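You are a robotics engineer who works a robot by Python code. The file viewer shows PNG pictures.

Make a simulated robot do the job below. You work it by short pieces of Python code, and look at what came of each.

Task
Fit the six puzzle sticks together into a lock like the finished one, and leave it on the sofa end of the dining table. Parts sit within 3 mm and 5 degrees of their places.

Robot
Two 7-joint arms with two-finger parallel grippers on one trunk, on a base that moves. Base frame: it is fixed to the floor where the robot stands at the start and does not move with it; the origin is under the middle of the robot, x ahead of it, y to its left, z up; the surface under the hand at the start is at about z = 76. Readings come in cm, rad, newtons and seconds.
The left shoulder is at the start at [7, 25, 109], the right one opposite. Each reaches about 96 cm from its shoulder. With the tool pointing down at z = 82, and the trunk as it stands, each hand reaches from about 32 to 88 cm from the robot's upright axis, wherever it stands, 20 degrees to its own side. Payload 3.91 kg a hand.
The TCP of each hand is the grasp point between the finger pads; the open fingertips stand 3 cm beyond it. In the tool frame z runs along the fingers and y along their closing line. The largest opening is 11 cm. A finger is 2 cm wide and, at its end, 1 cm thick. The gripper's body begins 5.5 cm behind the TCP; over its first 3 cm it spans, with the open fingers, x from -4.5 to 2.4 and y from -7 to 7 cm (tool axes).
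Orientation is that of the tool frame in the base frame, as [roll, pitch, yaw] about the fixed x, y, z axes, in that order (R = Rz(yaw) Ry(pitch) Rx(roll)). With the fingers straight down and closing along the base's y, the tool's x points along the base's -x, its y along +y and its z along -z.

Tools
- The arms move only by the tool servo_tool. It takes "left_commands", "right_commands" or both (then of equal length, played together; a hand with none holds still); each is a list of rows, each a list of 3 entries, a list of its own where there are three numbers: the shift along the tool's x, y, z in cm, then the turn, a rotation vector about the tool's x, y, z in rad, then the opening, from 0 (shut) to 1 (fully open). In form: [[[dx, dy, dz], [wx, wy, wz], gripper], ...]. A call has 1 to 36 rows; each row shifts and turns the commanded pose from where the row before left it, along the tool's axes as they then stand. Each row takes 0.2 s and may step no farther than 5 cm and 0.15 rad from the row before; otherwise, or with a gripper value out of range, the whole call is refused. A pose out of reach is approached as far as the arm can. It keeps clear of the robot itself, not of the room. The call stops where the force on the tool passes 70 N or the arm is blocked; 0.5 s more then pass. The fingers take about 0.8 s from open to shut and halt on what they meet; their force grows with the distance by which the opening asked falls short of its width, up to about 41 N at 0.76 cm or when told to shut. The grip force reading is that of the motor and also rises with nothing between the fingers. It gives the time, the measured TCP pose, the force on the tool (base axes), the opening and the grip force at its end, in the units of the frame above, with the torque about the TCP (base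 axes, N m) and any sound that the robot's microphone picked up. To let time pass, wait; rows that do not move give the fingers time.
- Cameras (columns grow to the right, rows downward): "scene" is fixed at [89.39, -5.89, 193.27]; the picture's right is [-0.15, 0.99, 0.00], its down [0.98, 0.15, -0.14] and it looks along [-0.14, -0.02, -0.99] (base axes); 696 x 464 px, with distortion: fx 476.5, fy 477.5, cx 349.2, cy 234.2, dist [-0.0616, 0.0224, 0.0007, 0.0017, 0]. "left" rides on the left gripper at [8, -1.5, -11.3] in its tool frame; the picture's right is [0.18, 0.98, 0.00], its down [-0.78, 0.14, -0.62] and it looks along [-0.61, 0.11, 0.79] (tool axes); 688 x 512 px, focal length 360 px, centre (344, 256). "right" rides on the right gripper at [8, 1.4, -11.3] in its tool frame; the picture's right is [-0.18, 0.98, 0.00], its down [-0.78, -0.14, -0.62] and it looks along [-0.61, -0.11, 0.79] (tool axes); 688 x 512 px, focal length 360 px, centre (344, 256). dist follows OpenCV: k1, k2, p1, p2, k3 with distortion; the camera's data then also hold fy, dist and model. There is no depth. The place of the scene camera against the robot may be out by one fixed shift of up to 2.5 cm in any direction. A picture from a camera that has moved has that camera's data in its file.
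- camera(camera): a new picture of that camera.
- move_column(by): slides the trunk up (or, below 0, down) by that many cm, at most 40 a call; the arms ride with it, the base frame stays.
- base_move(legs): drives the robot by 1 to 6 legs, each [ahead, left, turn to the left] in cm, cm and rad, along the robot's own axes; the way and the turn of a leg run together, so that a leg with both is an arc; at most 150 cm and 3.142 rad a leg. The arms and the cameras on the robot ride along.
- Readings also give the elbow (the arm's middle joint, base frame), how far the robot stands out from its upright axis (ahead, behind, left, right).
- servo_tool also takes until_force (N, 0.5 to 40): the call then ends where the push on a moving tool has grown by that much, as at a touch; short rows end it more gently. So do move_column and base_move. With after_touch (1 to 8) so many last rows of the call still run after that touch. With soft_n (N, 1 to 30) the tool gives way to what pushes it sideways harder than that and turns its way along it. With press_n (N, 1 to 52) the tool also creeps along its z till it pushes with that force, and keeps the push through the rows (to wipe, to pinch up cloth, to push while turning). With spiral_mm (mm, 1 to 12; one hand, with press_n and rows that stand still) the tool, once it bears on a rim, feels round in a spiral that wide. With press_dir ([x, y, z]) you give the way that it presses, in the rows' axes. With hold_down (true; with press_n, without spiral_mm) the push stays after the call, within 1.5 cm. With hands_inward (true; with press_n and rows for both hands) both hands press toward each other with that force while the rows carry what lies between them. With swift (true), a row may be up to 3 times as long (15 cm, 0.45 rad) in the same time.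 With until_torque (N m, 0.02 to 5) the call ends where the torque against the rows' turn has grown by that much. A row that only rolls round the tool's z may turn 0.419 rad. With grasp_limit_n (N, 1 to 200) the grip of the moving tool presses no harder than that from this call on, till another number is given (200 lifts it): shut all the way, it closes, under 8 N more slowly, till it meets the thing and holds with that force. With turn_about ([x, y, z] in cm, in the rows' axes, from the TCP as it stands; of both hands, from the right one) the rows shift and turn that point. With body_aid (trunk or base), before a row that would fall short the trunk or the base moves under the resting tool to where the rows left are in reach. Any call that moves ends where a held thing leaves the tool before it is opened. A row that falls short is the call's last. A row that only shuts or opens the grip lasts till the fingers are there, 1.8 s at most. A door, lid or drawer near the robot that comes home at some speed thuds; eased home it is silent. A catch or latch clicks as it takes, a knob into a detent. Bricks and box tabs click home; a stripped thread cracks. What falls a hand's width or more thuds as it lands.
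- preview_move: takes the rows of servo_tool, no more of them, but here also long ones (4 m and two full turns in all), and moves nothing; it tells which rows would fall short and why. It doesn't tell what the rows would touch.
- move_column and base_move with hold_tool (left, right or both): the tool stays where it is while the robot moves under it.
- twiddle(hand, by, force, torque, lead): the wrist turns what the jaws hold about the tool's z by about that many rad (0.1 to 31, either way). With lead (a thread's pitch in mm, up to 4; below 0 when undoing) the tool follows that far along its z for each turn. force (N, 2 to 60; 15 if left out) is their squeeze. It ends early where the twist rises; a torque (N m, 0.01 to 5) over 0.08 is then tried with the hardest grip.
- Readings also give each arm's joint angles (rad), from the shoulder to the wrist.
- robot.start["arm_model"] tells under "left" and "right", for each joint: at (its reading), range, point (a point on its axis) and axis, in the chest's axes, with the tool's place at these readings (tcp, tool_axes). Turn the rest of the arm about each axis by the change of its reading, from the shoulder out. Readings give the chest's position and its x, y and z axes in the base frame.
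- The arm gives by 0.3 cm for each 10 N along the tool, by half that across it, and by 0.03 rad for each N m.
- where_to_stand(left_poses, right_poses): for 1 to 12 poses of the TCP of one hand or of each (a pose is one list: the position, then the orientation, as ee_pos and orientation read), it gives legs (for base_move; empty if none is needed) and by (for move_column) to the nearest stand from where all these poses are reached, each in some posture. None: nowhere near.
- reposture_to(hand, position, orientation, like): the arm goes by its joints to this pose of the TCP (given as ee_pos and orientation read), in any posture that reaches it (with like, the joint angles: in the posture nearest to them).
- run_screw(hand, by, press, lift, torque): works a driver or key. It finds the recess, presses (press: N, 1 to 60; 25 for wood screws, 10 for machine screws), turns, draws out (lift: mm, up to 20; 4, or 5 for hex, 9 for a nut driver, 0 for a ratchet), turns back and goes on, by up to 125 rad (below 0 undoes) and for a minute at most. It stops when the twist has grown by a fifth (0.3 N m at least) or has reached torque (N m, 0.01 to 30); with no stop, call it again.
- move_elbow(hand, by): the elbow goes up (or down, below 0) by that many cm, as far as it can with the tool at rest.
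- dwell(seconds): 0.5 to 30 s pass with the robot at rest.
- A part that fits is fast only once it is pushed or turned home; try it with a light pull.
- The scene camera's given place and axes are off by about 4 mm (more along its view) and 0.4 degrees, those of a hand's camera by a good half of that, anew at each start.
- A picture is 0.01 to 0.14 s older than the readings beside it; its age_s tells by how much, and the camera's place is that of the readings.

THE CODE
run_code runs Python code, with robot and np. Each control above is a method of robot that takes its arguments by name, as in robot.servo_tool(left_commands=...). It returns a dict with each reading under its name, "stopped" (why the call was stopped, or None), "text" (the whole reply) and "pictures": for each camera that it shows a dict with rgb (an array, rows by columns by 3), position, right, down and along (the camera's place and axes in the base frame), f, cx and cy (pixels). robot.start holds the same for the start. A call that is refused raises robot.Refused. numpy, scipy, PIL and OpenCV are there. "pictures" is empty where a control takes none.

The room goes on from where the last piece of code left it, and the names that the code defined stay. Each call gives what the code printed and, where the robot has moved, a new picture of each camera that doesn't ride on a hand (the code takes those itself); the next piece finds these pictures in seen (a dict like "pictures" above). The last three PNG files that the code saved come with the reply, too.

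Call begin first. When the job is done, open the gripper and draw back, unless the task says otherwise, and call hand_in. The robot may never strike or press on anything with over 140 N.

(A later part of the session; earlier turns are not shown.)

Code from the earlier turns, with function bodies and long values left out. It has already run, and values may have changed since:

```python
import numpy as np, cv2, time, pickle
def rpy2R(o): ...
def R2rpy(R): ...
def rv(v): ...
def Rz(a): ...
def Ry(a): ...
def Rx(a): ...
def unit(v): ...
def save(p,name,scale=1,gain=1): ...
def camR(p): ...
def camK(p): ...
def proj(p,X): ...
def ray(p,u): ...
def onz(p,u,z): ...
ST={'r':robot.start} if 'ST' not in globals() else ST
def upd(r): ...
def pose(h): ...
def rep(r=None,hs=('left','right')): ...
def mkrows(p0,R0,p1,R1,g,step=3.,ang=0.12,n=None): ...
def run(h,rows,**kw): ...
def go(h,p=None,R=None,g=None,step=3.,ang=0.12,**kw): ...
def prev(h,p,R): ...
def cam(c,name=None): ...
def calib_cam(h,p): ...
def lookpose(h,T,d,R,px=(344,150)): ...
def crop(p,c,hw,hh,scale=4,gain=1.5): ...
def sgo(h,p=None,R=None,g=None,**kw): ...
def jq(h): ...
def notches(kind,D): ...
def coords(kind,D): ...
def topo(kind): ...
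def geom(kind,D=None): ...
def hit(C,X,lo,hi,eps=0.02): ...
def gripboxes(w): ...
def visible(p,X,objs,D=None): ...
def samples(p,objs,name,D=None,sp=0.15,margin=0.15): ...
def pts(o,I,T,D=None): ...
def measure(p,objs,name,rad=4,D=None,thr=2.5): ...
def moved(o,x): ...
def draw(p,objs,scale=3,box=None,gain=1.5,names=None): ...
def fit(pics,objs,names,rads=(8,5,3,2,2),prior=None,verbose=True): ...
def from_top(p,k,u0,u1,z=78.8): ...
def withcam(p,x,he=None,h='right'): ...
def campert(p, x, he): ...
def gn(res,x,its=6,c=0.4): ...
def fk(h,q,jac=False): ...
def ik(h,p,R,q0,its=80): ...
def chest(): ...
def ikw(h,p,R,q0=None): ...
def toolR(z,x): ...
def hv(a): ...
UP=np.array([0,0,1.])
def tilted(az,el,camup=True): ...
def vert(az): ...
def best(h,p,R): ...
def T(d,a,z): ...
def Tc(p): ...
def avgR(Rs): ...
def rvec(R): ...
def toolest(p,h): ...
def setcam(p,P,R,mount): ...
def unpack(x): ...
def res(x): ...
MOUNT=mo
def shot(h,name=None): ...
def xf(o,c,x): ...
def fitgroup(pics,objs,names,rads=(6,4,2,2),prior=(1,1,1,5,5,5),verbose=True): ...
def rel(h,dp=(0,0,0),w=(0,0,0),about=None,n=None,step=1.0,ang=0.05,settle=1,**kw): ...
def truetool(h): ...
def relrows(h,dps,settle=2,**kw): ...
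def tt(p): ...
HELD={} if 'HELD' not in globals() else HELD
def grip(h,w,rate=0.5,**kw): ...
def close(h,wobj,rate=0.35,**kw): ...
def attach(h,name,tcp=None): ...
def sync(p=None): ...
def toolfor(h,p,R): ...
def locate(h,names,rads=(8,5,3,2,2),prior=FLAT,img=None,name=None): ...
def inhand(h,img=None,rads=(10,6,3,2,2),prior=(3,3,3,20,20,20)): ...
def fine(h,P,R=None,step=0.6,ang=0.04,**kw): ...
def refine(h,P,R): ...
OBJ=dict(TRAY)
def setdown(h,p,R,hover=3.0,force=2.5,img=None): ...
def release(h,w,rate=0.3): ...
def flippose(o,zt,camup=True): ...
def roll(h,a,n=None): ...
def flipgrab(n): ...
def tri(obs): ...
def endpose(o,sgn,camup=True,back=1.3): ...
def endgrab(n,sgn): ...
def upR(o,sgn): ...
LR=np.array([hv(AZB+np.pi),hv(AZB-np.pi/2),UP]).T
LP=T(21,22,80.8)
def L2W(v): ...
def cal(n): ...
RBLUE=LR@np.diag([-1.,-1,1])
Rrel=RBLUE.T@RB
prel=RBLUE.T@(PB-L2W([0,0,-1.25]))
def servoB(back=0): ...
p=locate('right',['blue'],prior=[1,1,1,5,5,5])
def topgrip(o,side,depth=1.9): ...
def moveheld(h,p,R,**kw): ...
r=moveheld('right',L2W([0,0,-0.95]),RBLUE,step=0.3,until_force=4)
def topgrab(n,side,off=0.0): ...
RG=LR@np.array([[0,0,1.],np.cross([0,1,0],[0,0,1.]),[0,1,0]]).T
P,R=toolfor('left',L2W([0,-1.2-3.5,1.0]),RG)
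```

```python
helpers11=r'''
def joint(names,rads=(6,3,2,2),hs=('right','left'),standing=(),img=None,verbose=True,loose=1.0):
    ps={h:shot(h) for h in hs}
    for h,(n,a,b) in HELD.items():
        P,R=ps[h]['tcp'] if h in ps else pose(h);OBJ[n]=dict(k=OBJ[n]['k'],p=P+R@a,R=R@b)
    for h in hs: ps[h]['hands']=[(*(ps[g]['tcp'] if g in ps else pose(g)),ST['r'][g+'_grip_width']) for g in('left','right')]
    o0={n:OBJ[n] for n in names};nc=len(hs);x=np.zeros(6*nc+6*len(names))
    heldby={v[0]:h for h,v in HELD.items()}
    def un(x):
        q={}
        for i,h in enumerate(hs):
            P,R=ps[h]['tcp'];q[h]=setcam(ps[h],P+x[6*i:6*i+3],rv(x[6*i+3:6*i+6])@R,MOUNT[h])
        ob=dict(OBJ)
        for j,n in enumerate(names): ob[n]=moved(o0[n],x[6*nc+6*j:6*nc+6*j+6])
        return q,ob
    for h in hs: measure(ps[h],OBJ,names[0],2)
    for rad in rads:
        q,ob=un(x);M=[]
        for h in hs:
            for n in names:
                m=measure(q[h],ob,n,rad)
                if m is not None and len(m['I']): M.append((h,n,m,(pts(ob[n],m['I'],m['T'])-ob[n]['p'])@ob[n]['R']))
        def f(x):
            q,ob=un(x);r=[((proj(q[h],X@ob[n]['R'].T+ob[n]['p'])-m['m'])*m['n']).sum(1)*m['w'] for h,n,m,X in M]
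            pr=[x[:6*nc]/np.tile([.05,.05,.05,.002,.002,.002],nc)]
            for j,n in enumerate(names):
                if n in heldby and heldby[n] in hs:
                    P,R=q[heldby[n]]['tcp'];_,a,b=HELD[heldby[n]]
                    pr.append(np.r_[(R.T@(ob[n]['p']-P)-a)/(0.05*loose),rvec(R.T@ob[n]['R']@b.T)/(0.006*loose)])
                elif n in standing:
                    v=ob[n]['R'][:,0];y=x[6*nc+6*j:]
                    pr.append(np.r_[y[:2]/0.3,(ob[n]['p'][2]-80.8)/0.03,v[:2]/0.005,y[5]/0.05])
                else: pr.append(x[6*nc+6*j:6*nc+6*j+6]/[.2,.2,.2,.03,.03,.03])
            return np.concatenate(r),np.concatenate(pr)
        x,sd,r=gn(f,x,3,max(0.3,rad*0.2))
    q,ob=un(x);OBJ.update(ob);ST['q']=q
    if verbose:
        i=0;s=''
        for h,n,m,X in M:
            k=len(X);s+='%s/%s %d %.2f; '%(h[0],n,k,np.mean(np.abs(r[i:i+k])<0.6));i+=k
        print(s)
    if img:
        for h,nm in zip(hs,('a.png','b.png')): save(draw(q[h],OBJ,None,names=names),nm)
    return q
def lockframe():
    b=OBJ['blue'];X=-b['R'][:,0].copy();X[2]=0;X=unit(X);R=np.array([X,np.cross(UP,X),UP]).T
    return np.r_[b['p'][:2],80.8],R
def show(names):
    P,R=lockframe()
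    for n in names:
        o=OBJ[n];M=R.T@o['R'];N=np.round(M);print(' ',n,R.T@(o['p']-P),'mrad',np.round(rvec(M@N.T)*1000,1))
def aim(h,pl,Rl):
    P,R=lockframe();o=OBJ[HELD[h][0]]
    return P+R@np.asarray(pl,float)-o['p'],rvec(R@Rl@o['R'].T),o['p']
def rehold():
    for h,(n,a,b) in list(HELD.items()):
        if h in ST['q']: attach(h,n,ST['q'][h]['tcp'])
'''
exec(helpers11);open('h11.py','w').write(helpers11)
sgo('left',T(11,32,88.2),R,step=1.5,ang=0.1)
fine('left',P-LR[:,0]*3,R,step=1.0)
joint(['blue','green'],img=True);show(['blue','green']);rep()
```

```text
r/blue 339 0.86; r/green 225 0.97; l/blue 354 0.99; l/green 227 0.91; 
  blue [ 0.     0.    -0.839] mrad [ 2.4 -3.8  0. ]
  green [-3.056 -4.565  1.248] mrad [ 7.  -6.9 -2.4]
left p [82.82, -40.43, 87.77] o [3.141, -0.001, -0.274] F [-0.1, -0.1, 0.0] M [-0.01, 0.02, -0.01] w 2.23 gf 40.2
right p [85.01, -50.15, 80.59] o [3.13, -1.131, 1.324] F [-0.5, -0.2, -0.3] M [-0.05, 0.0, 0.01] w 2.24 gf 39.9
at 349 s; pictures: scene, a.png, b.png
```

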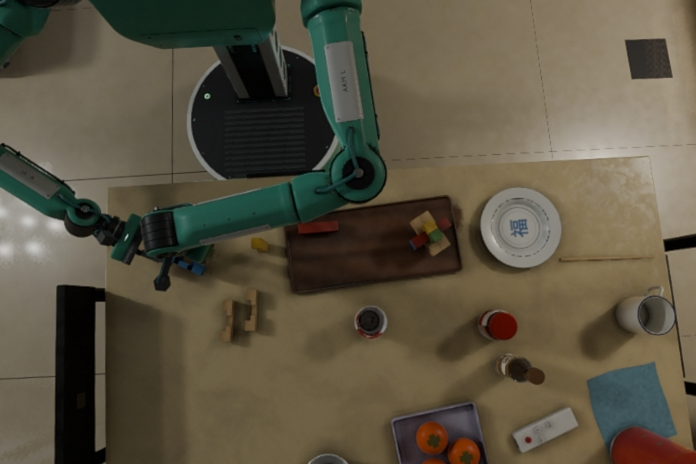

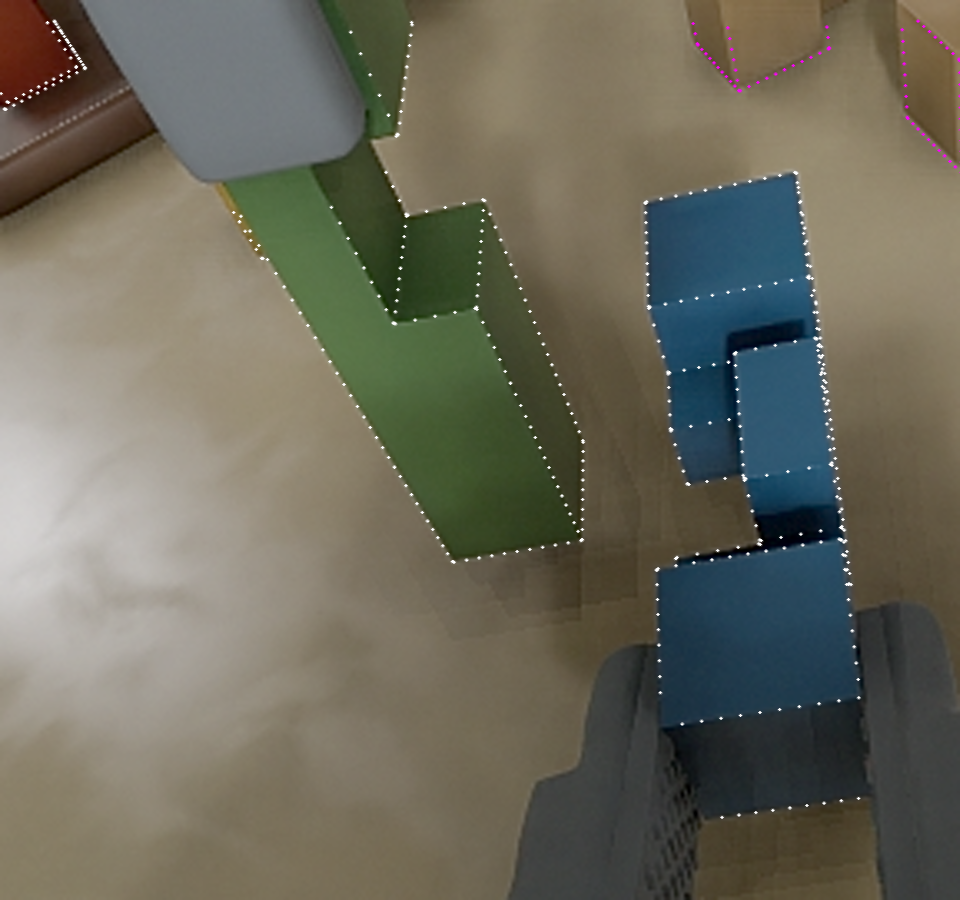

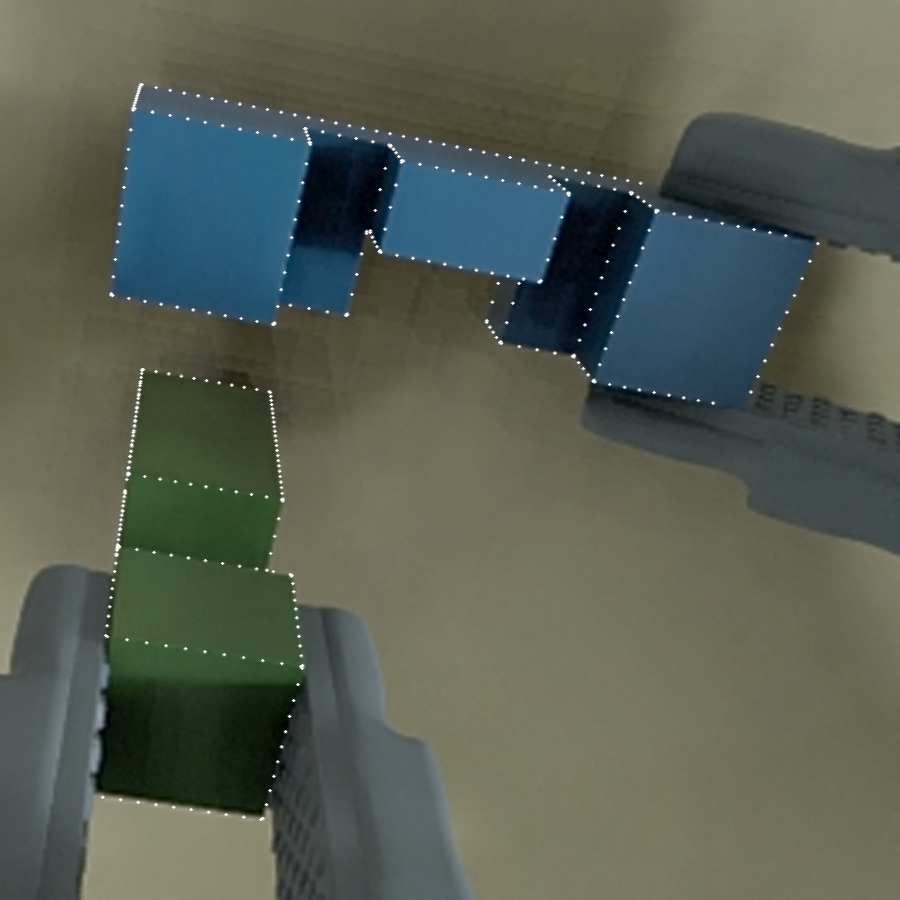

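```python
rehold()
RGl=np.array([[0,0,1.],np.cross([0,1,0],[0,0,1.]),[0,1,0]]).T
def step(h,pl,Rl,st=0.3,force=3,check=True,rot=True):
    d,w,c=aim(h,pl,Rl)
    if not rot or np.linalg.norm(w)<0.005: w=w*0
    if check:
        p0,R0=pose(h);t=prev(h,c+rv(w)@(p0-c)+d,rv(w)@R0)
        if 'every row' not in t: raise RuntimeError(t)
    kw=dict(until_force=force) if force else {}
    r=rel(h,d,w,about=c,step=st,settle=2,**kw)
    print('F',r['left_ft_force'],r['right_ft_force']);return r
step('left',[0,-4.0,0.5],RGl);joint(['blue','green']);show(['blue','green'])
step('left',[0,-2.65,0.4],RGl);joint(['blue','green'],img=True);show(['blue','green'])
```

```text
F [-0.7, -0.4, -1.0] [0.6, 0.5, 0.2]
r/blue 338 0.85; r/green 224 0.96; l/blue 390 0.92; l/green 190 0.90; 
  blue [ 0.     0.    -0.838] mrad [ 3.7 -3.1  0. ]
  green [-0.081 -3.975  0.389] mrad [ 3.9 -0.1 -0.9]
F [-0.6, -1.0, -0.3] [0.6, 0.5, 0.8]
r/blue 341 0.84; r/green 177 0.94; l/blue 372 0.94; l/green 203 0.95; 
  blue [ 0.     0.    -0.811] mrad [ 3.  -3.5  0. ]
  green [ 0.133 -2.577  0.342] mrad [ 1.6 -0.  -3.5]
at 353 s; pictures: scene, a.png, b.png
```

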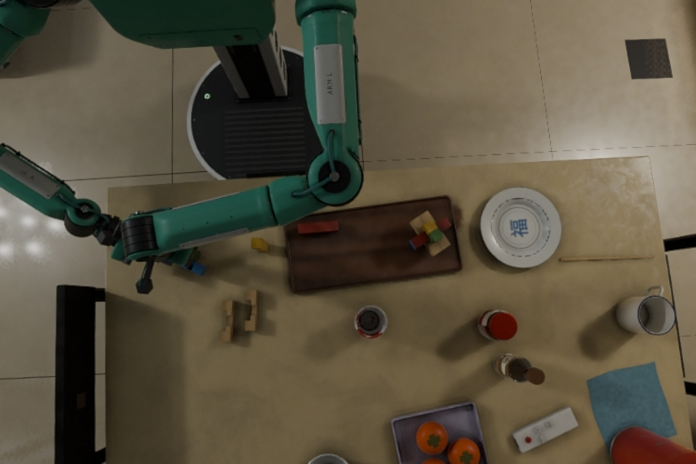

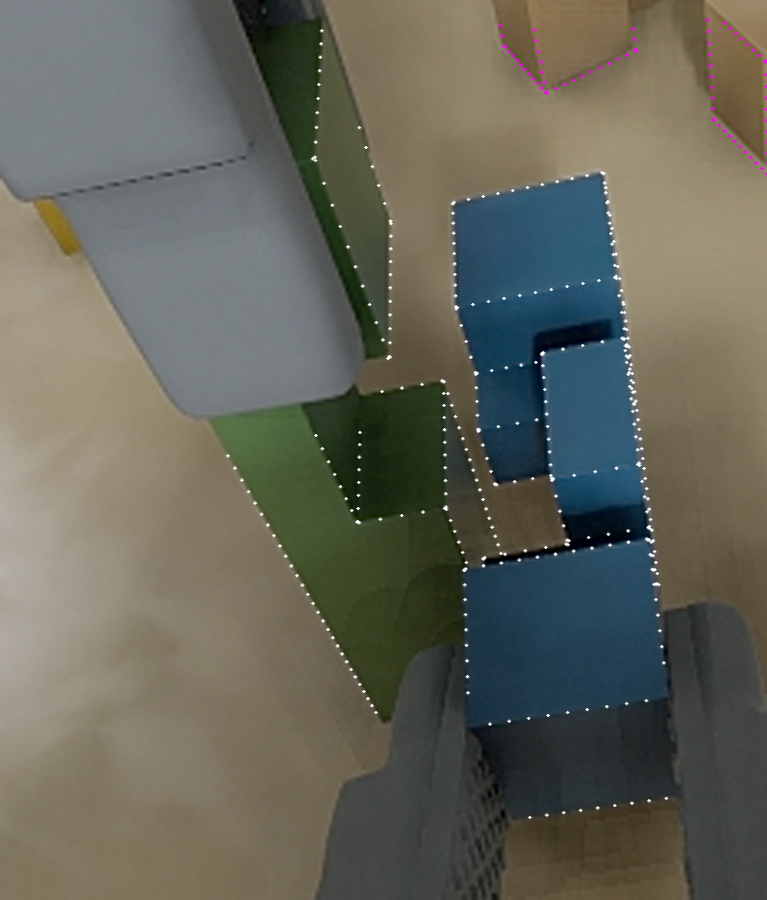

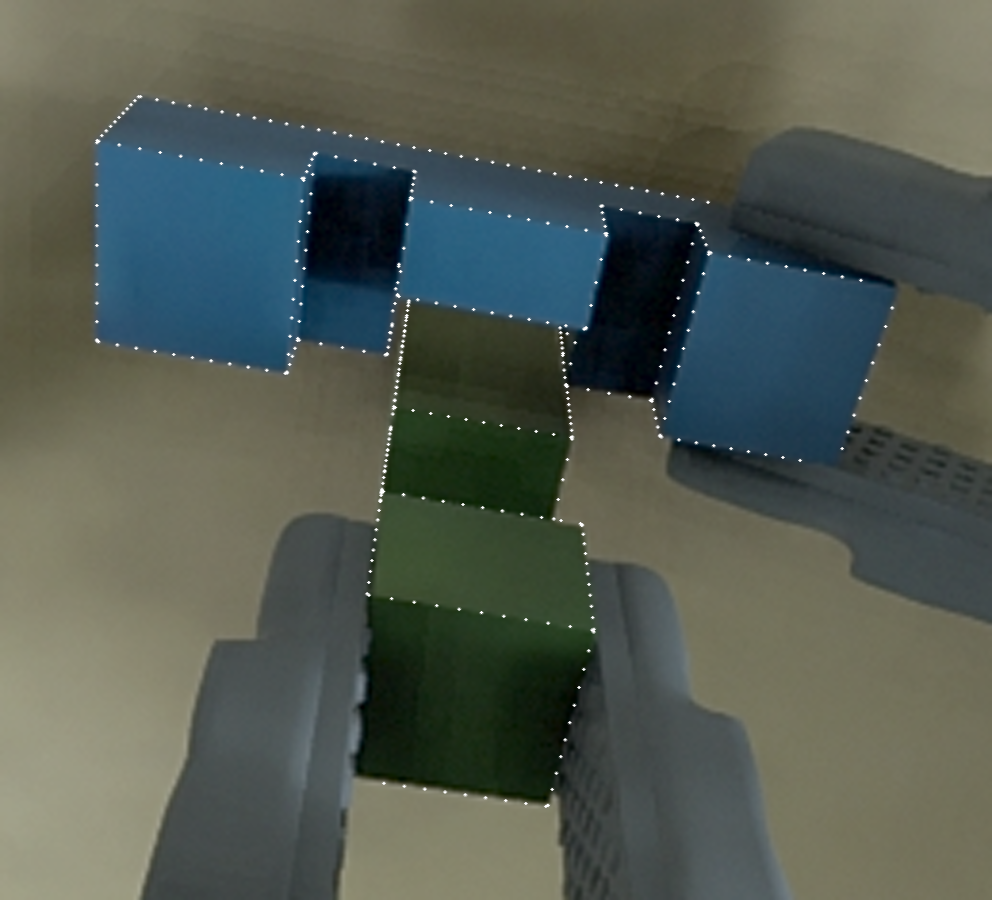

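```python
def lp(n):
    P,R=lockframe();return R.T@(OBJ[n]['p']-P)
def lmove(h,d,st=0.1,force=None,settle=2,detour=None):
    _,R=lockframe();d=R@np.asarray(d,float);kw=dict(until_force=force) if force else {}
    if detour is not None:
        e=R@np.asarray(detour,float);ds=[e+d,-e/2,-e/2]
    else:
        n=int(max(1,np.ceil(np.linalg.norm(d)/st)));ds=[d/n]*n
    return relrows(h,ds,settle,**kw)
def centre(h,n,names,tgt,tol,detour,standing=(),its=10):
    for i in range(its):
        e=np.array(tgt)-lp(n)
        if np.all(np.abs(e)<tol): return True
        lmove(h,e*np.where(np.abs(e)>0.2,0.9,0.6),detour=detour)
        joint(names,rads=(4,2,2),standing=standing,verbose=False);print(i,lp(n))
    return False
ok=centre('left','green',['blue','green'],[0,-2.52,0.35],[0.025,0.09,0.15],[0,-0.2,0])
if ok:
    r=lmove('left',[0,0.4,0],0.11,force=2.5);print(r['left_ft_force'],r['right_ft_force'])
    joint(['blue','green'],img=True);show(['blue','green'])
```

```text
0 [ 0.058 -2.534  0.359]
1 [-0.008 -2.522  0.335]
[0.5, 0.4, -0.3] [-0.7, -1.2, 0.2]
r/blue 330 0.83; r/green 172 0.91; l/blue 366 0.95; l/green 186 0.95; 
  blue [ 0.     0.    -0.809] mrad [ 3.6 -3.1  0. ]
  green [ 0.033 -2.218  0.307] mrad [ 1.5 -1.3 -5.2]
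at 357 s; pictures: scene, a.png, b.png
```

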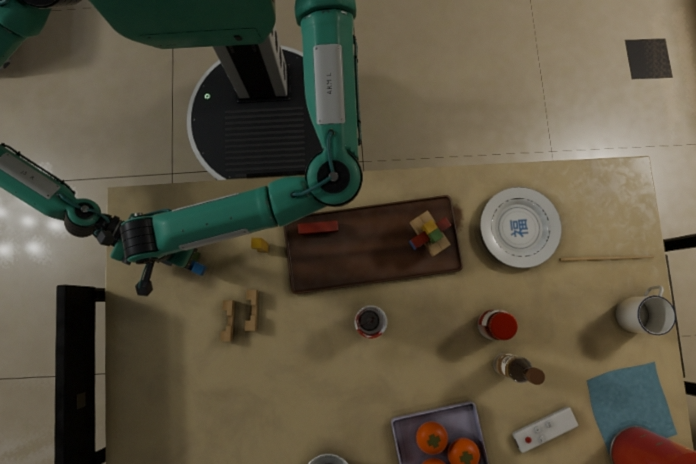

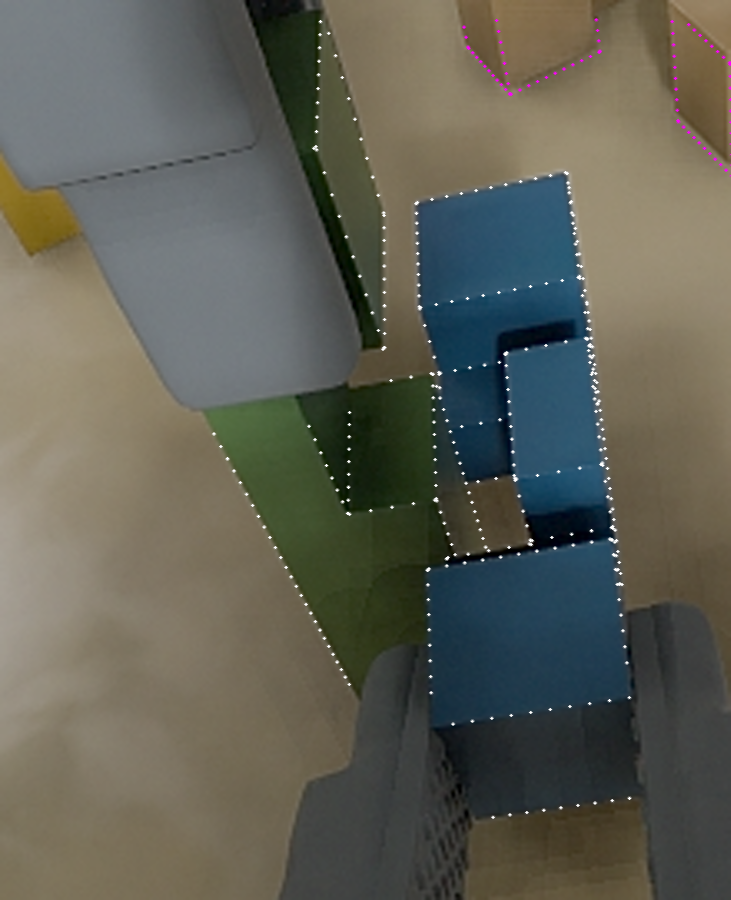

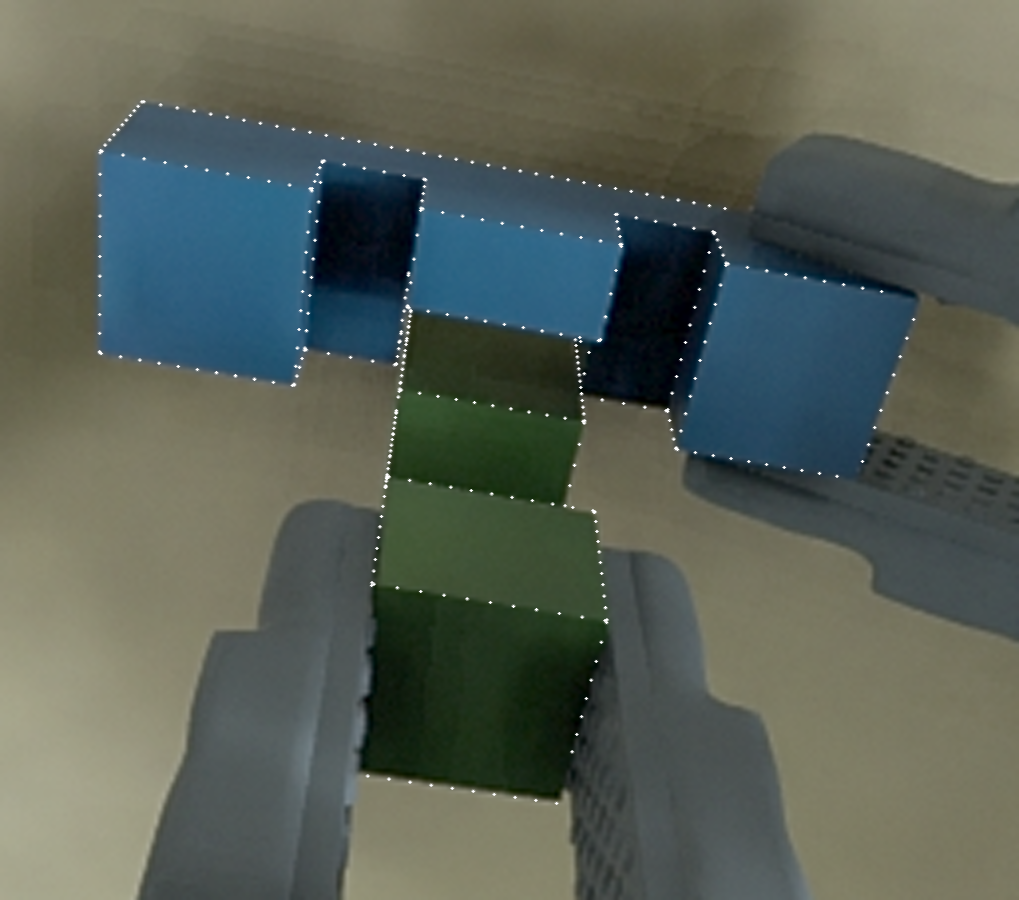

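```python
N=['blue','green']
r=lmove('left',[-0.02,0.5,0],0.12,force=3);print(r['left_ft_force'],r['right_ft_force']);joint(N);show(N)
assert lp('green')[1]>-1.9
e=np.array([0,-1.24,0.2])-lp('green');e[0]*=0.5
r=lmove('left',e,0.12,force=3);print(r['left_ft_force'],r['right_ft_force']);joint(N,img=True);show(N)
```

```text
[-0.1, -0.3, -0.2] [0.1, 0.6, -0.4]
r/blue 302 0.81; r/green 170 0.97; l/blue 379 0.94; l/green 165 0.92; 
  blue [ 0.     0.    -0.848] mrad [ 3.4 -3.3  0. ]
  green [-0.044 -1.71   0.326] mrad [ 1.  -3.5 -5.8]
[0.1, -0.4, -0.2] [-0.6, 0.0, -0.2]
r/blue 274 0.80; r/green 141 0.95; l/blue 355 0.93; l/green 158 0.87; 
  blue [ 0.     0.    -0.834] mrad [ 2.4 -3.6  0. ]
  green [-0.026 -1.299  0.28 ] mrad [ 0.2  4.2 -4.6]
at 360 s; pictures: scene, a.png, b.png
```

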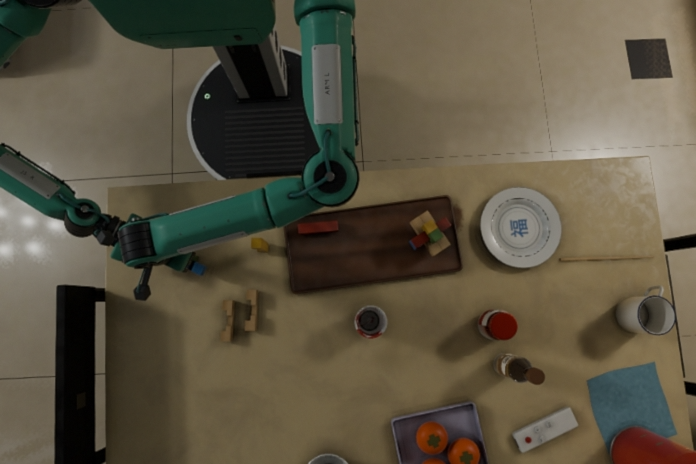

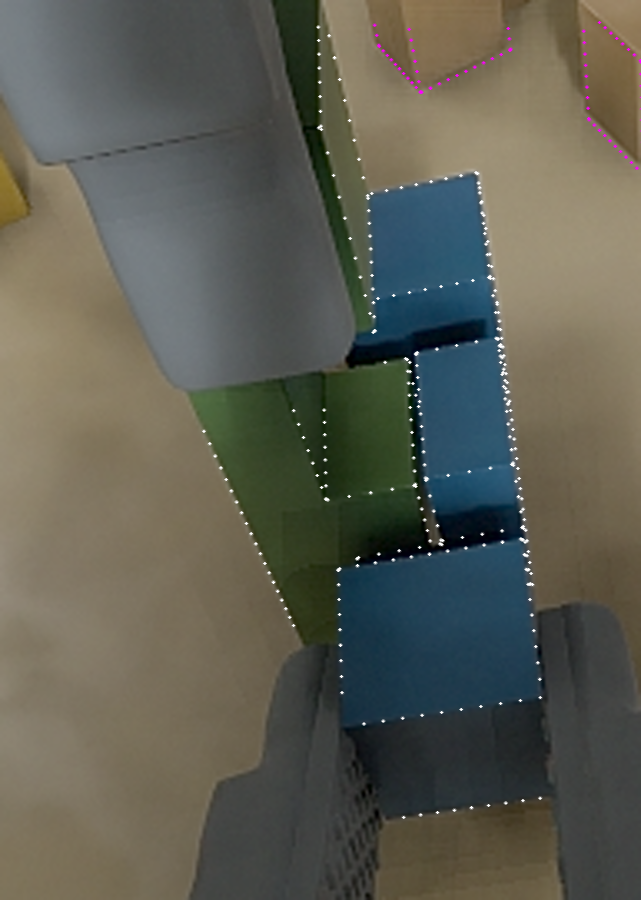

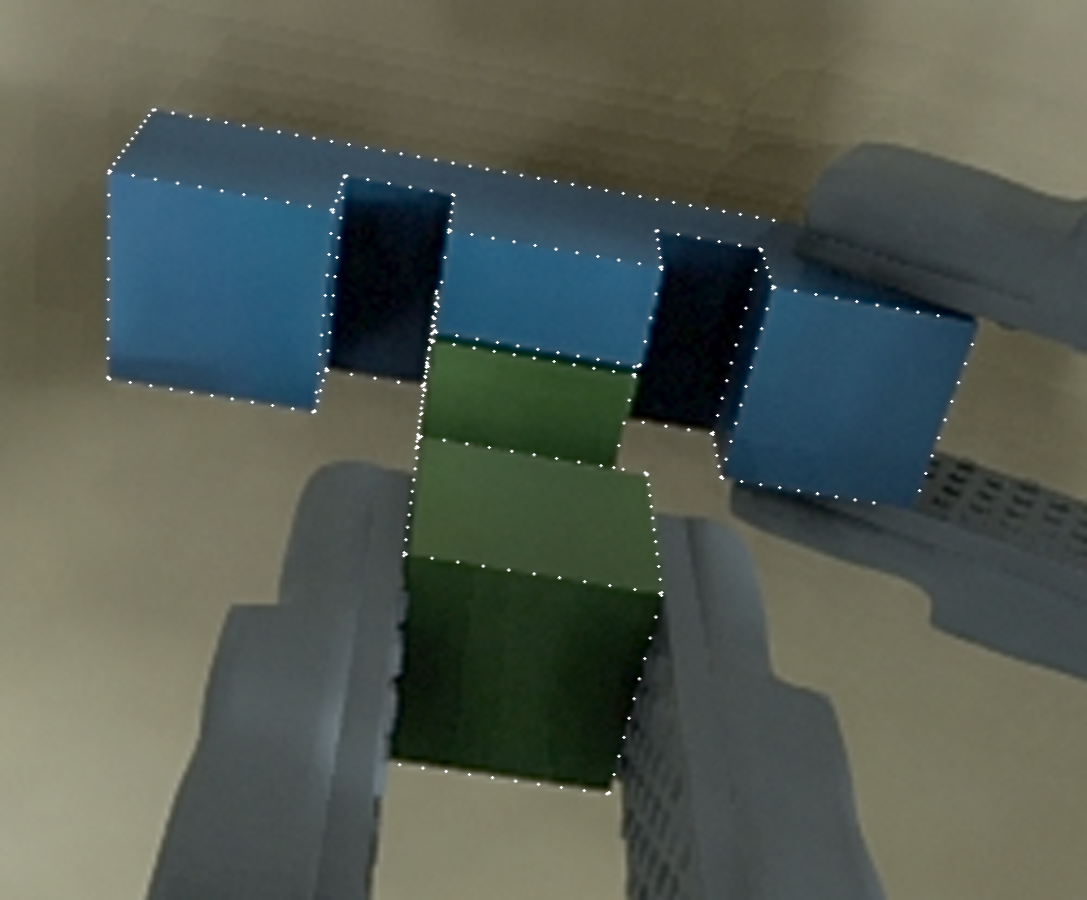

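```python
r=lmove('left',[0.01,0.1,-0.14],0.2);joint(N);show(N)
e=np.array([0,-1.2,0])-lp('green')
r=relrows('left',[LR@[e[0]*0.5,e[1]*0.7,-0.08]]+[[0,0,-0.06]]*5,0,until_force=2);print(r['left_ft_force'],r['right_ft_force']);joint(N,img=True);show(N)
```

```text
r/blue 277 0.77; r/green 138 0.96; l/blue 358 0.94; l/green 128 0.84; 
  blue [ 0.     0.    -0.818] mrad [ 2.4 -3.6  0. ]
  green [ 0.027 -1.179  0.176] mrad [ 1.2  1.1 -4.5]
STOP stopped in row 3 (left hand): the force on the tool changed by as much as was asked; the commanded pose now lies on the row's line, as far along as the tool got
[-0.4, -0.9, 0.5] [0.8, 0.3, -0.4]
r/blue 278 0.80; r/green 123 0.95; l/blue 356 0.93; l/green 135 0.73; 
  blue [ 0.     0.    -0.816] mrad [ 2.2 -3.9  0. ]
  green [-0.007 -1.176  0.045] mrad [ 1.8  3.3 -4.4]
at 362 s; pictures: scene, a.png, b.png
```

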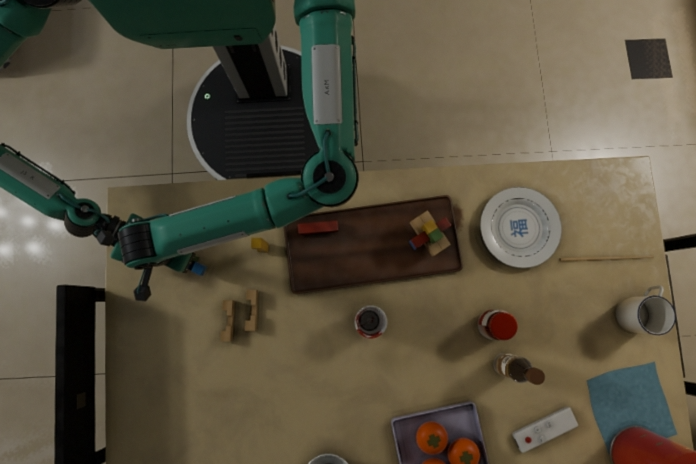

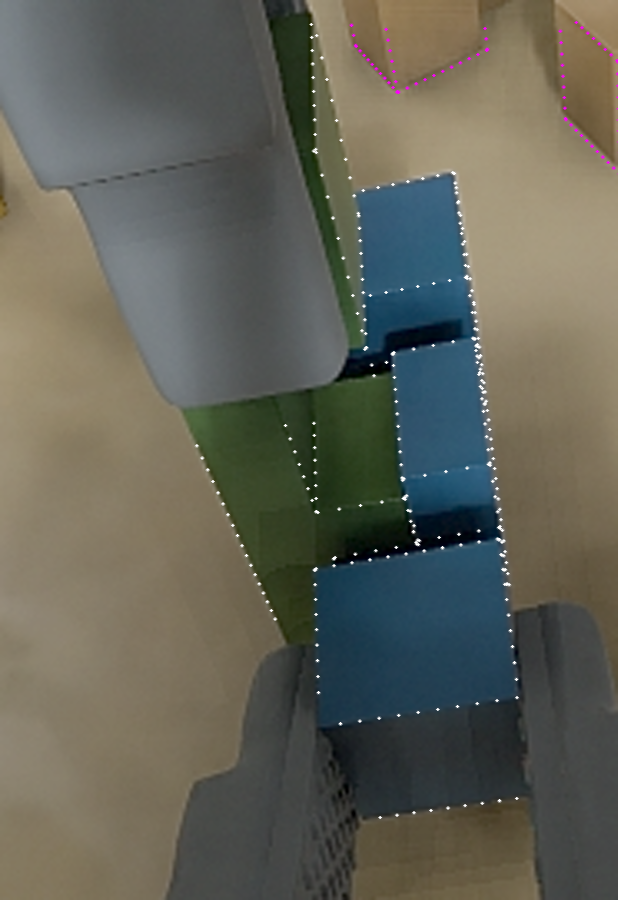

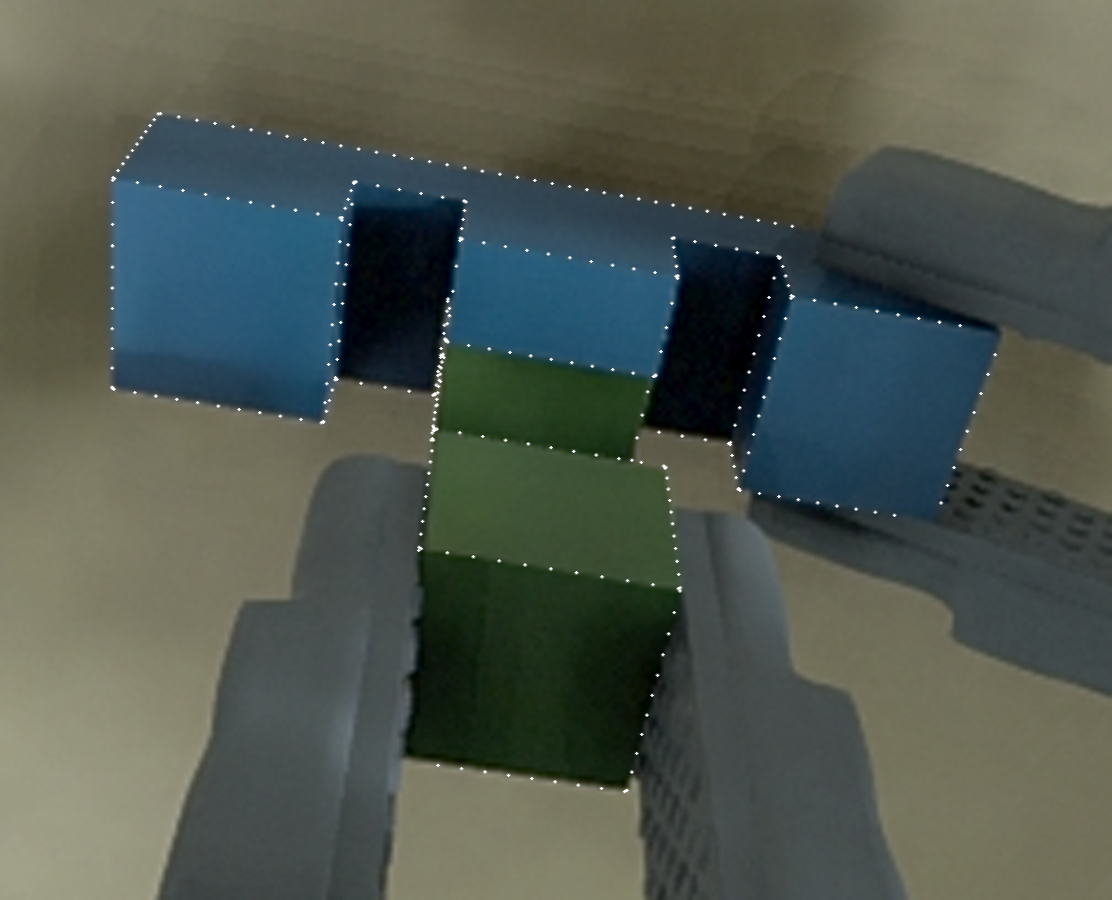

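```python
release('left',3.6,0.2)
rel('left',[0,0,3.5],step=0.5)
joint(N,standing=['green']);show(N)
lmove('left',[-8,0,6],1.5)
P,R=topgrip(OBJ['yellow'],-1);print(ikw('left',P,R))
sgo('left',T(18,36,98),vert(0.7),g=4.2/11)
sgo('left',P+[0,0,8],R);print(jq('left'))
sgo('left',P+[0,0,3.5],R,step=1.5)
locate('left',['yellow'],img='b.png')
joint(N,hs=('right',),standing=['green'],img=True);show(N);rep()
```

```text
r/blue 281 0.79; r/green 188 0.94; l/blue 350 0.94; l/green 125 0.99; 
  blue [ 0.     0.    -0.872] mrad [ 1.8 -3.4  0. ]
  green [-0.033 -1.177  0.012] mrad [ 2.4 -1.5 -7.2]
(array([ 1.434,  0.488, -1.653,  1.77 , -1.719,  1.451,  2.783]), np.float64(4.1130644442008653e-16), np.float64(0.21866310577001746), array([ 61.16 ,   4.219, 110.42 ]))
[ 1.431  0.496 -1.44   1.815 -1.677  1.663  2.801]
yellow n 296 med 0.16 inl 0.94 p [ 79.781 -27.494  80.735] rpy [ 0.28   1.566 -1.161] sd [0.005 0.016 0.029 0.001 0.001 0.005]
r/blue 279 0.87; r/green 211 0.91; 
  blue [ 0.     0.    -0.808] mrad [-2.9 -3.8 -0. ]
  green [-0.055 -1.18   0.024] mrad [ 2.  -2.9 -3. ]
left p [79.92, -27.34, 90.21] o [3.14, 0.005, 1.683] F [0.1, 0.9, -0.2] M [-0.02, -0.04, 0.0] w 4.18 gf 0.0
right p [85.0, -50.13, 80.6] o [3.13, -1.131, 1.324] F [-0.6, -0.4, -0.3] M [0.03, 0.02, 0.02] w 2.24 gf 40.2
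at 373 s; pictures: scene, b.png, a.png
```

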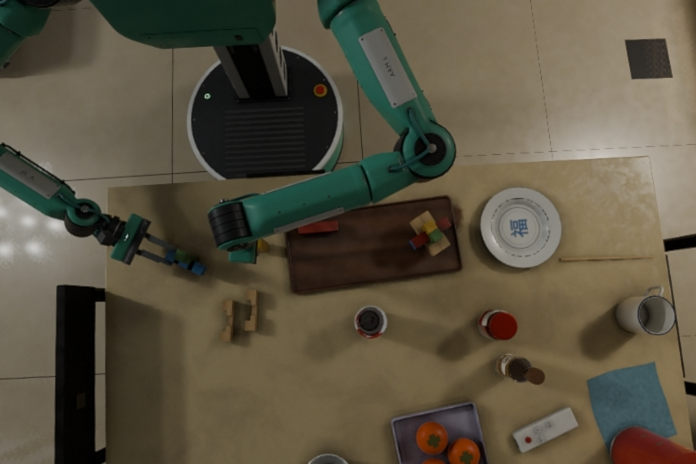

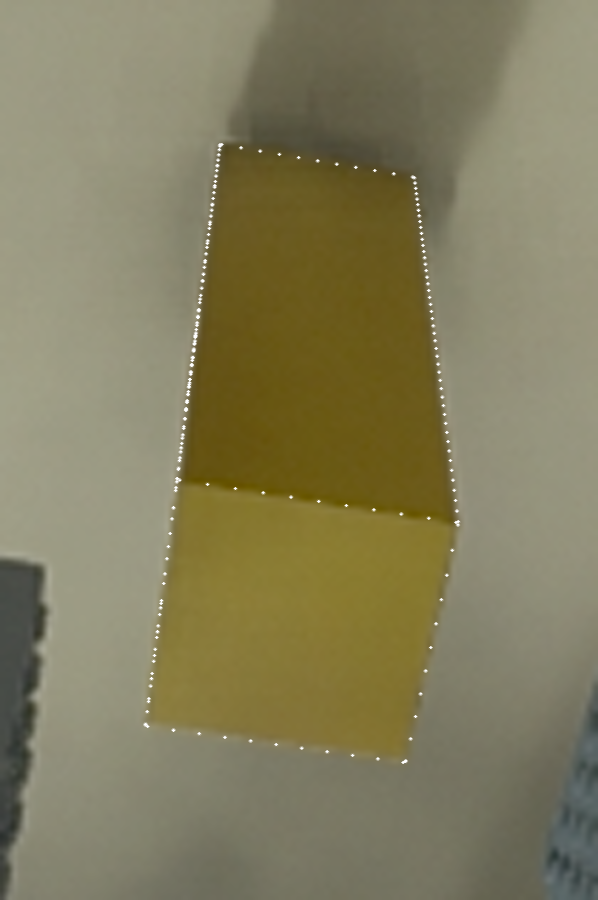

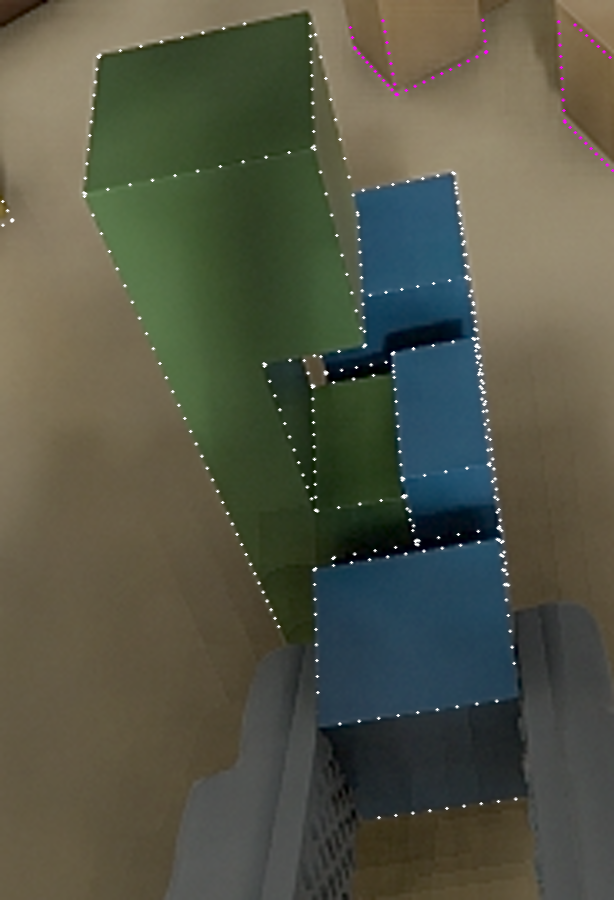

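```python
topgrab('yellow',-1,0.25)
RYl=np.array([[0,0,-1.],np.cross([0,-1,0],[0,0,-1.]),[0,-1,0]]).T
rel('left',[0,0,2.5],step=1)
P,R=toolfor('left',L2W([-12,3,4]),LR@RYl);sgo('left',P,R,step=1.5,ang=0.1)
P,R=toolfor('left',L2W([-6,5.5,4]),LR@RYl);sgo('left',P,R,step=1.5)
P,R=toolfor('left',L2W([-1,5,1]),LR@RYl);fine('left',P,R,step=0.8)
N=['blue','green','yellow']
joint(N,standing=['green'],img=True);show(N)
```

```text
yellow n 296 med 0.20 inl 0.94 p [ 79.688 -27.62   80.723] rpy [ 0.435  1.566 -0.998] sd [0.006 0.017 0.025 0.001 0.001 0.005]
offset in tool [-0.414 -0.059  5.915]
left p [79.78, -27.2, 86.61] o [-3.14, 0.004, 1.703] F [0.8, 0.3, 0.2] M [0.02, 0.0, -0.02] w 2.27 gf 40.7
yellow n 193 med 0.13 inl 0.96 p [ 79.774 -27.65   80.494] rpy [-2.329  1.559  2.557] sd [0.012 0.029 0.061 0.004 0.003 0.007]
 inhand shift [-0.052  0.108  0.243] rot mrad [ 10.367  11.966 -36.672]
yellow n 189 med 0.12 inl 0.96 p [ 79.827 -27.701  81.985] rpy [-2.042  1.562  2.846] sd [0.012 0.029 0.061 0.003 0.003 0.007]
 inhand shift [-0.006 -0.001 -0.026] rot mrad [ 0.938 -3.055 -1.006]
r/blue 286 0.83; r/green 225 0.93; r/yellow 170 0.72; l/green 96 0.57; l/yellow 194 0.85; 
  blue [ 0.     0.    -0.855] mrad [-0.  -4.2 -0. ]
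  green [-0.05  -1.2    0.003] mrad [ 1.5 -3.6 -5.1]
  yellow [-1.008  5.044  1.332] mrad [-2.6 -2.3  2.9]
at 391 s; pictures: scene, a.png, b.png
```

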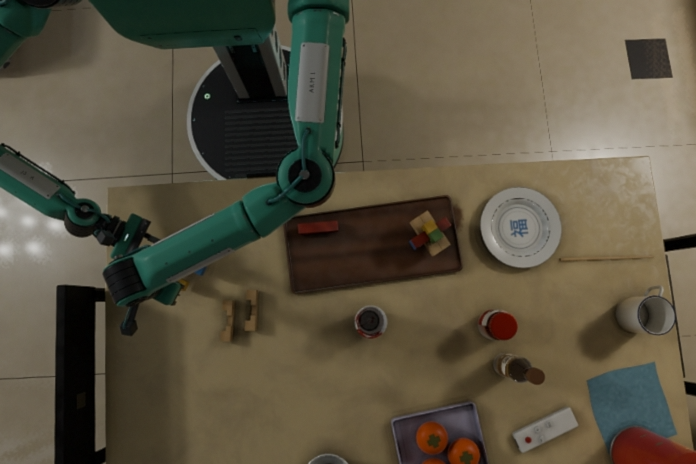

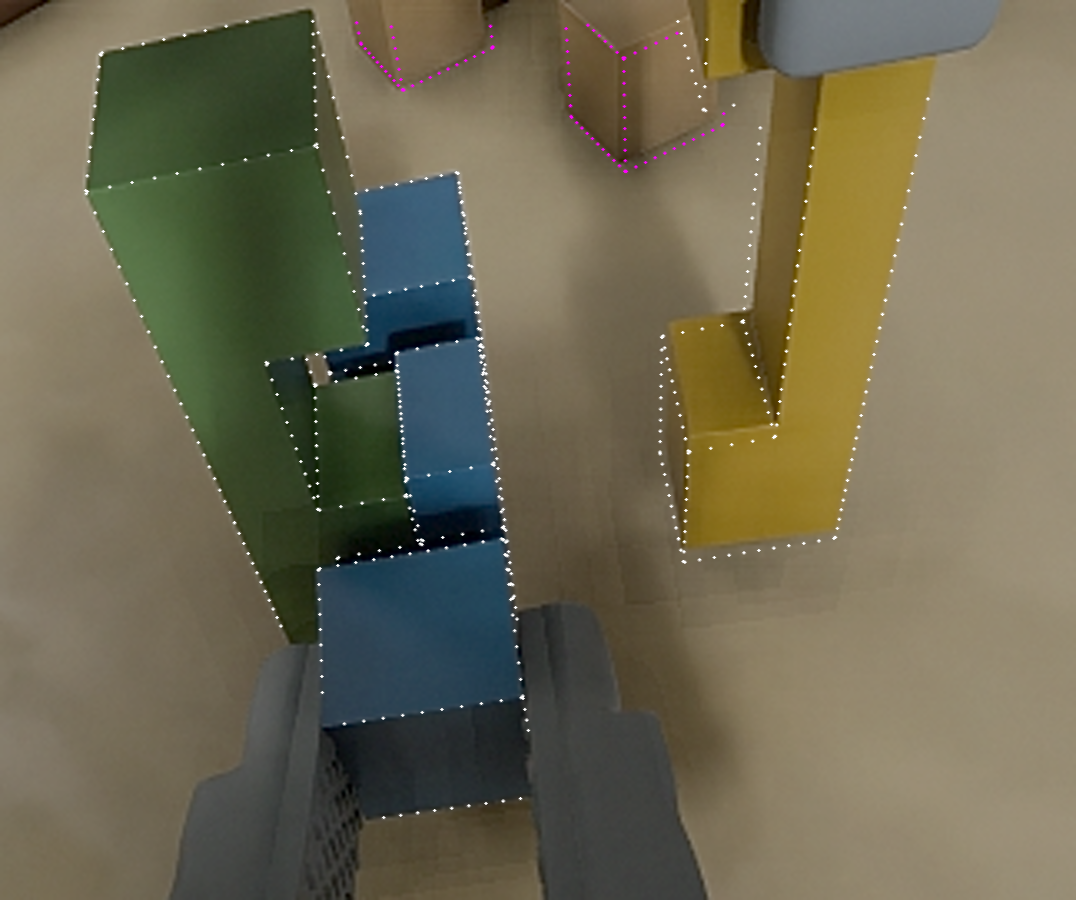

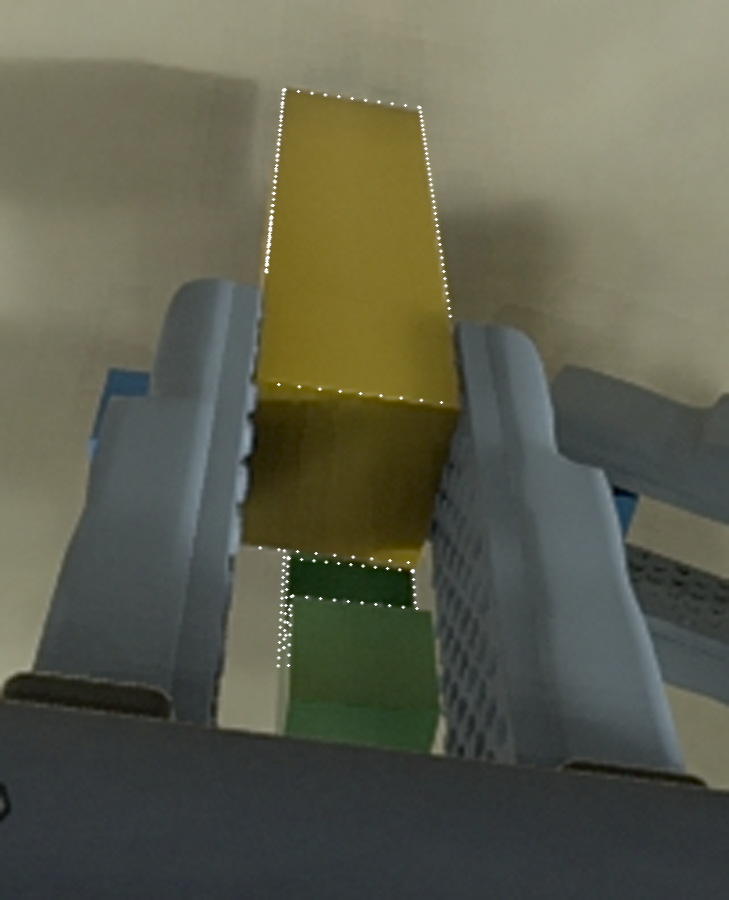

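```python
n,a,b=HELD['left'];HELD['left']=(n,np.array([-0.41,0.02,5.915]),np.round(b))
joint(N,rads=(8,5,3,2,2),standing=['green'],img=True,loose=2);show(N)
rehold();print(HELD['left'][1],rvec(HELD['left'][2]@np.round(b).T))
```

```text
r/blue 283 0.82; r/green 226 0.94; r/yellow 212 0.93; l/green 95 0.55; l/yellow 223 0.82; 
  blue [ 0.     0.    -0.832] mrad [-3.  -4.6 -0. ]
  green [-0.068 -1.203  0.009] mrad [ 1.5 -3.3 -6.5]
  yellow [-1.09   5.116  1.532] mrad [ -7.9  -8.3 -45.3]
[-0.326 -0.022  5.845] [ 0.005 -0.001  0.001]
at 391 s; pictures: a.png, b.png
```

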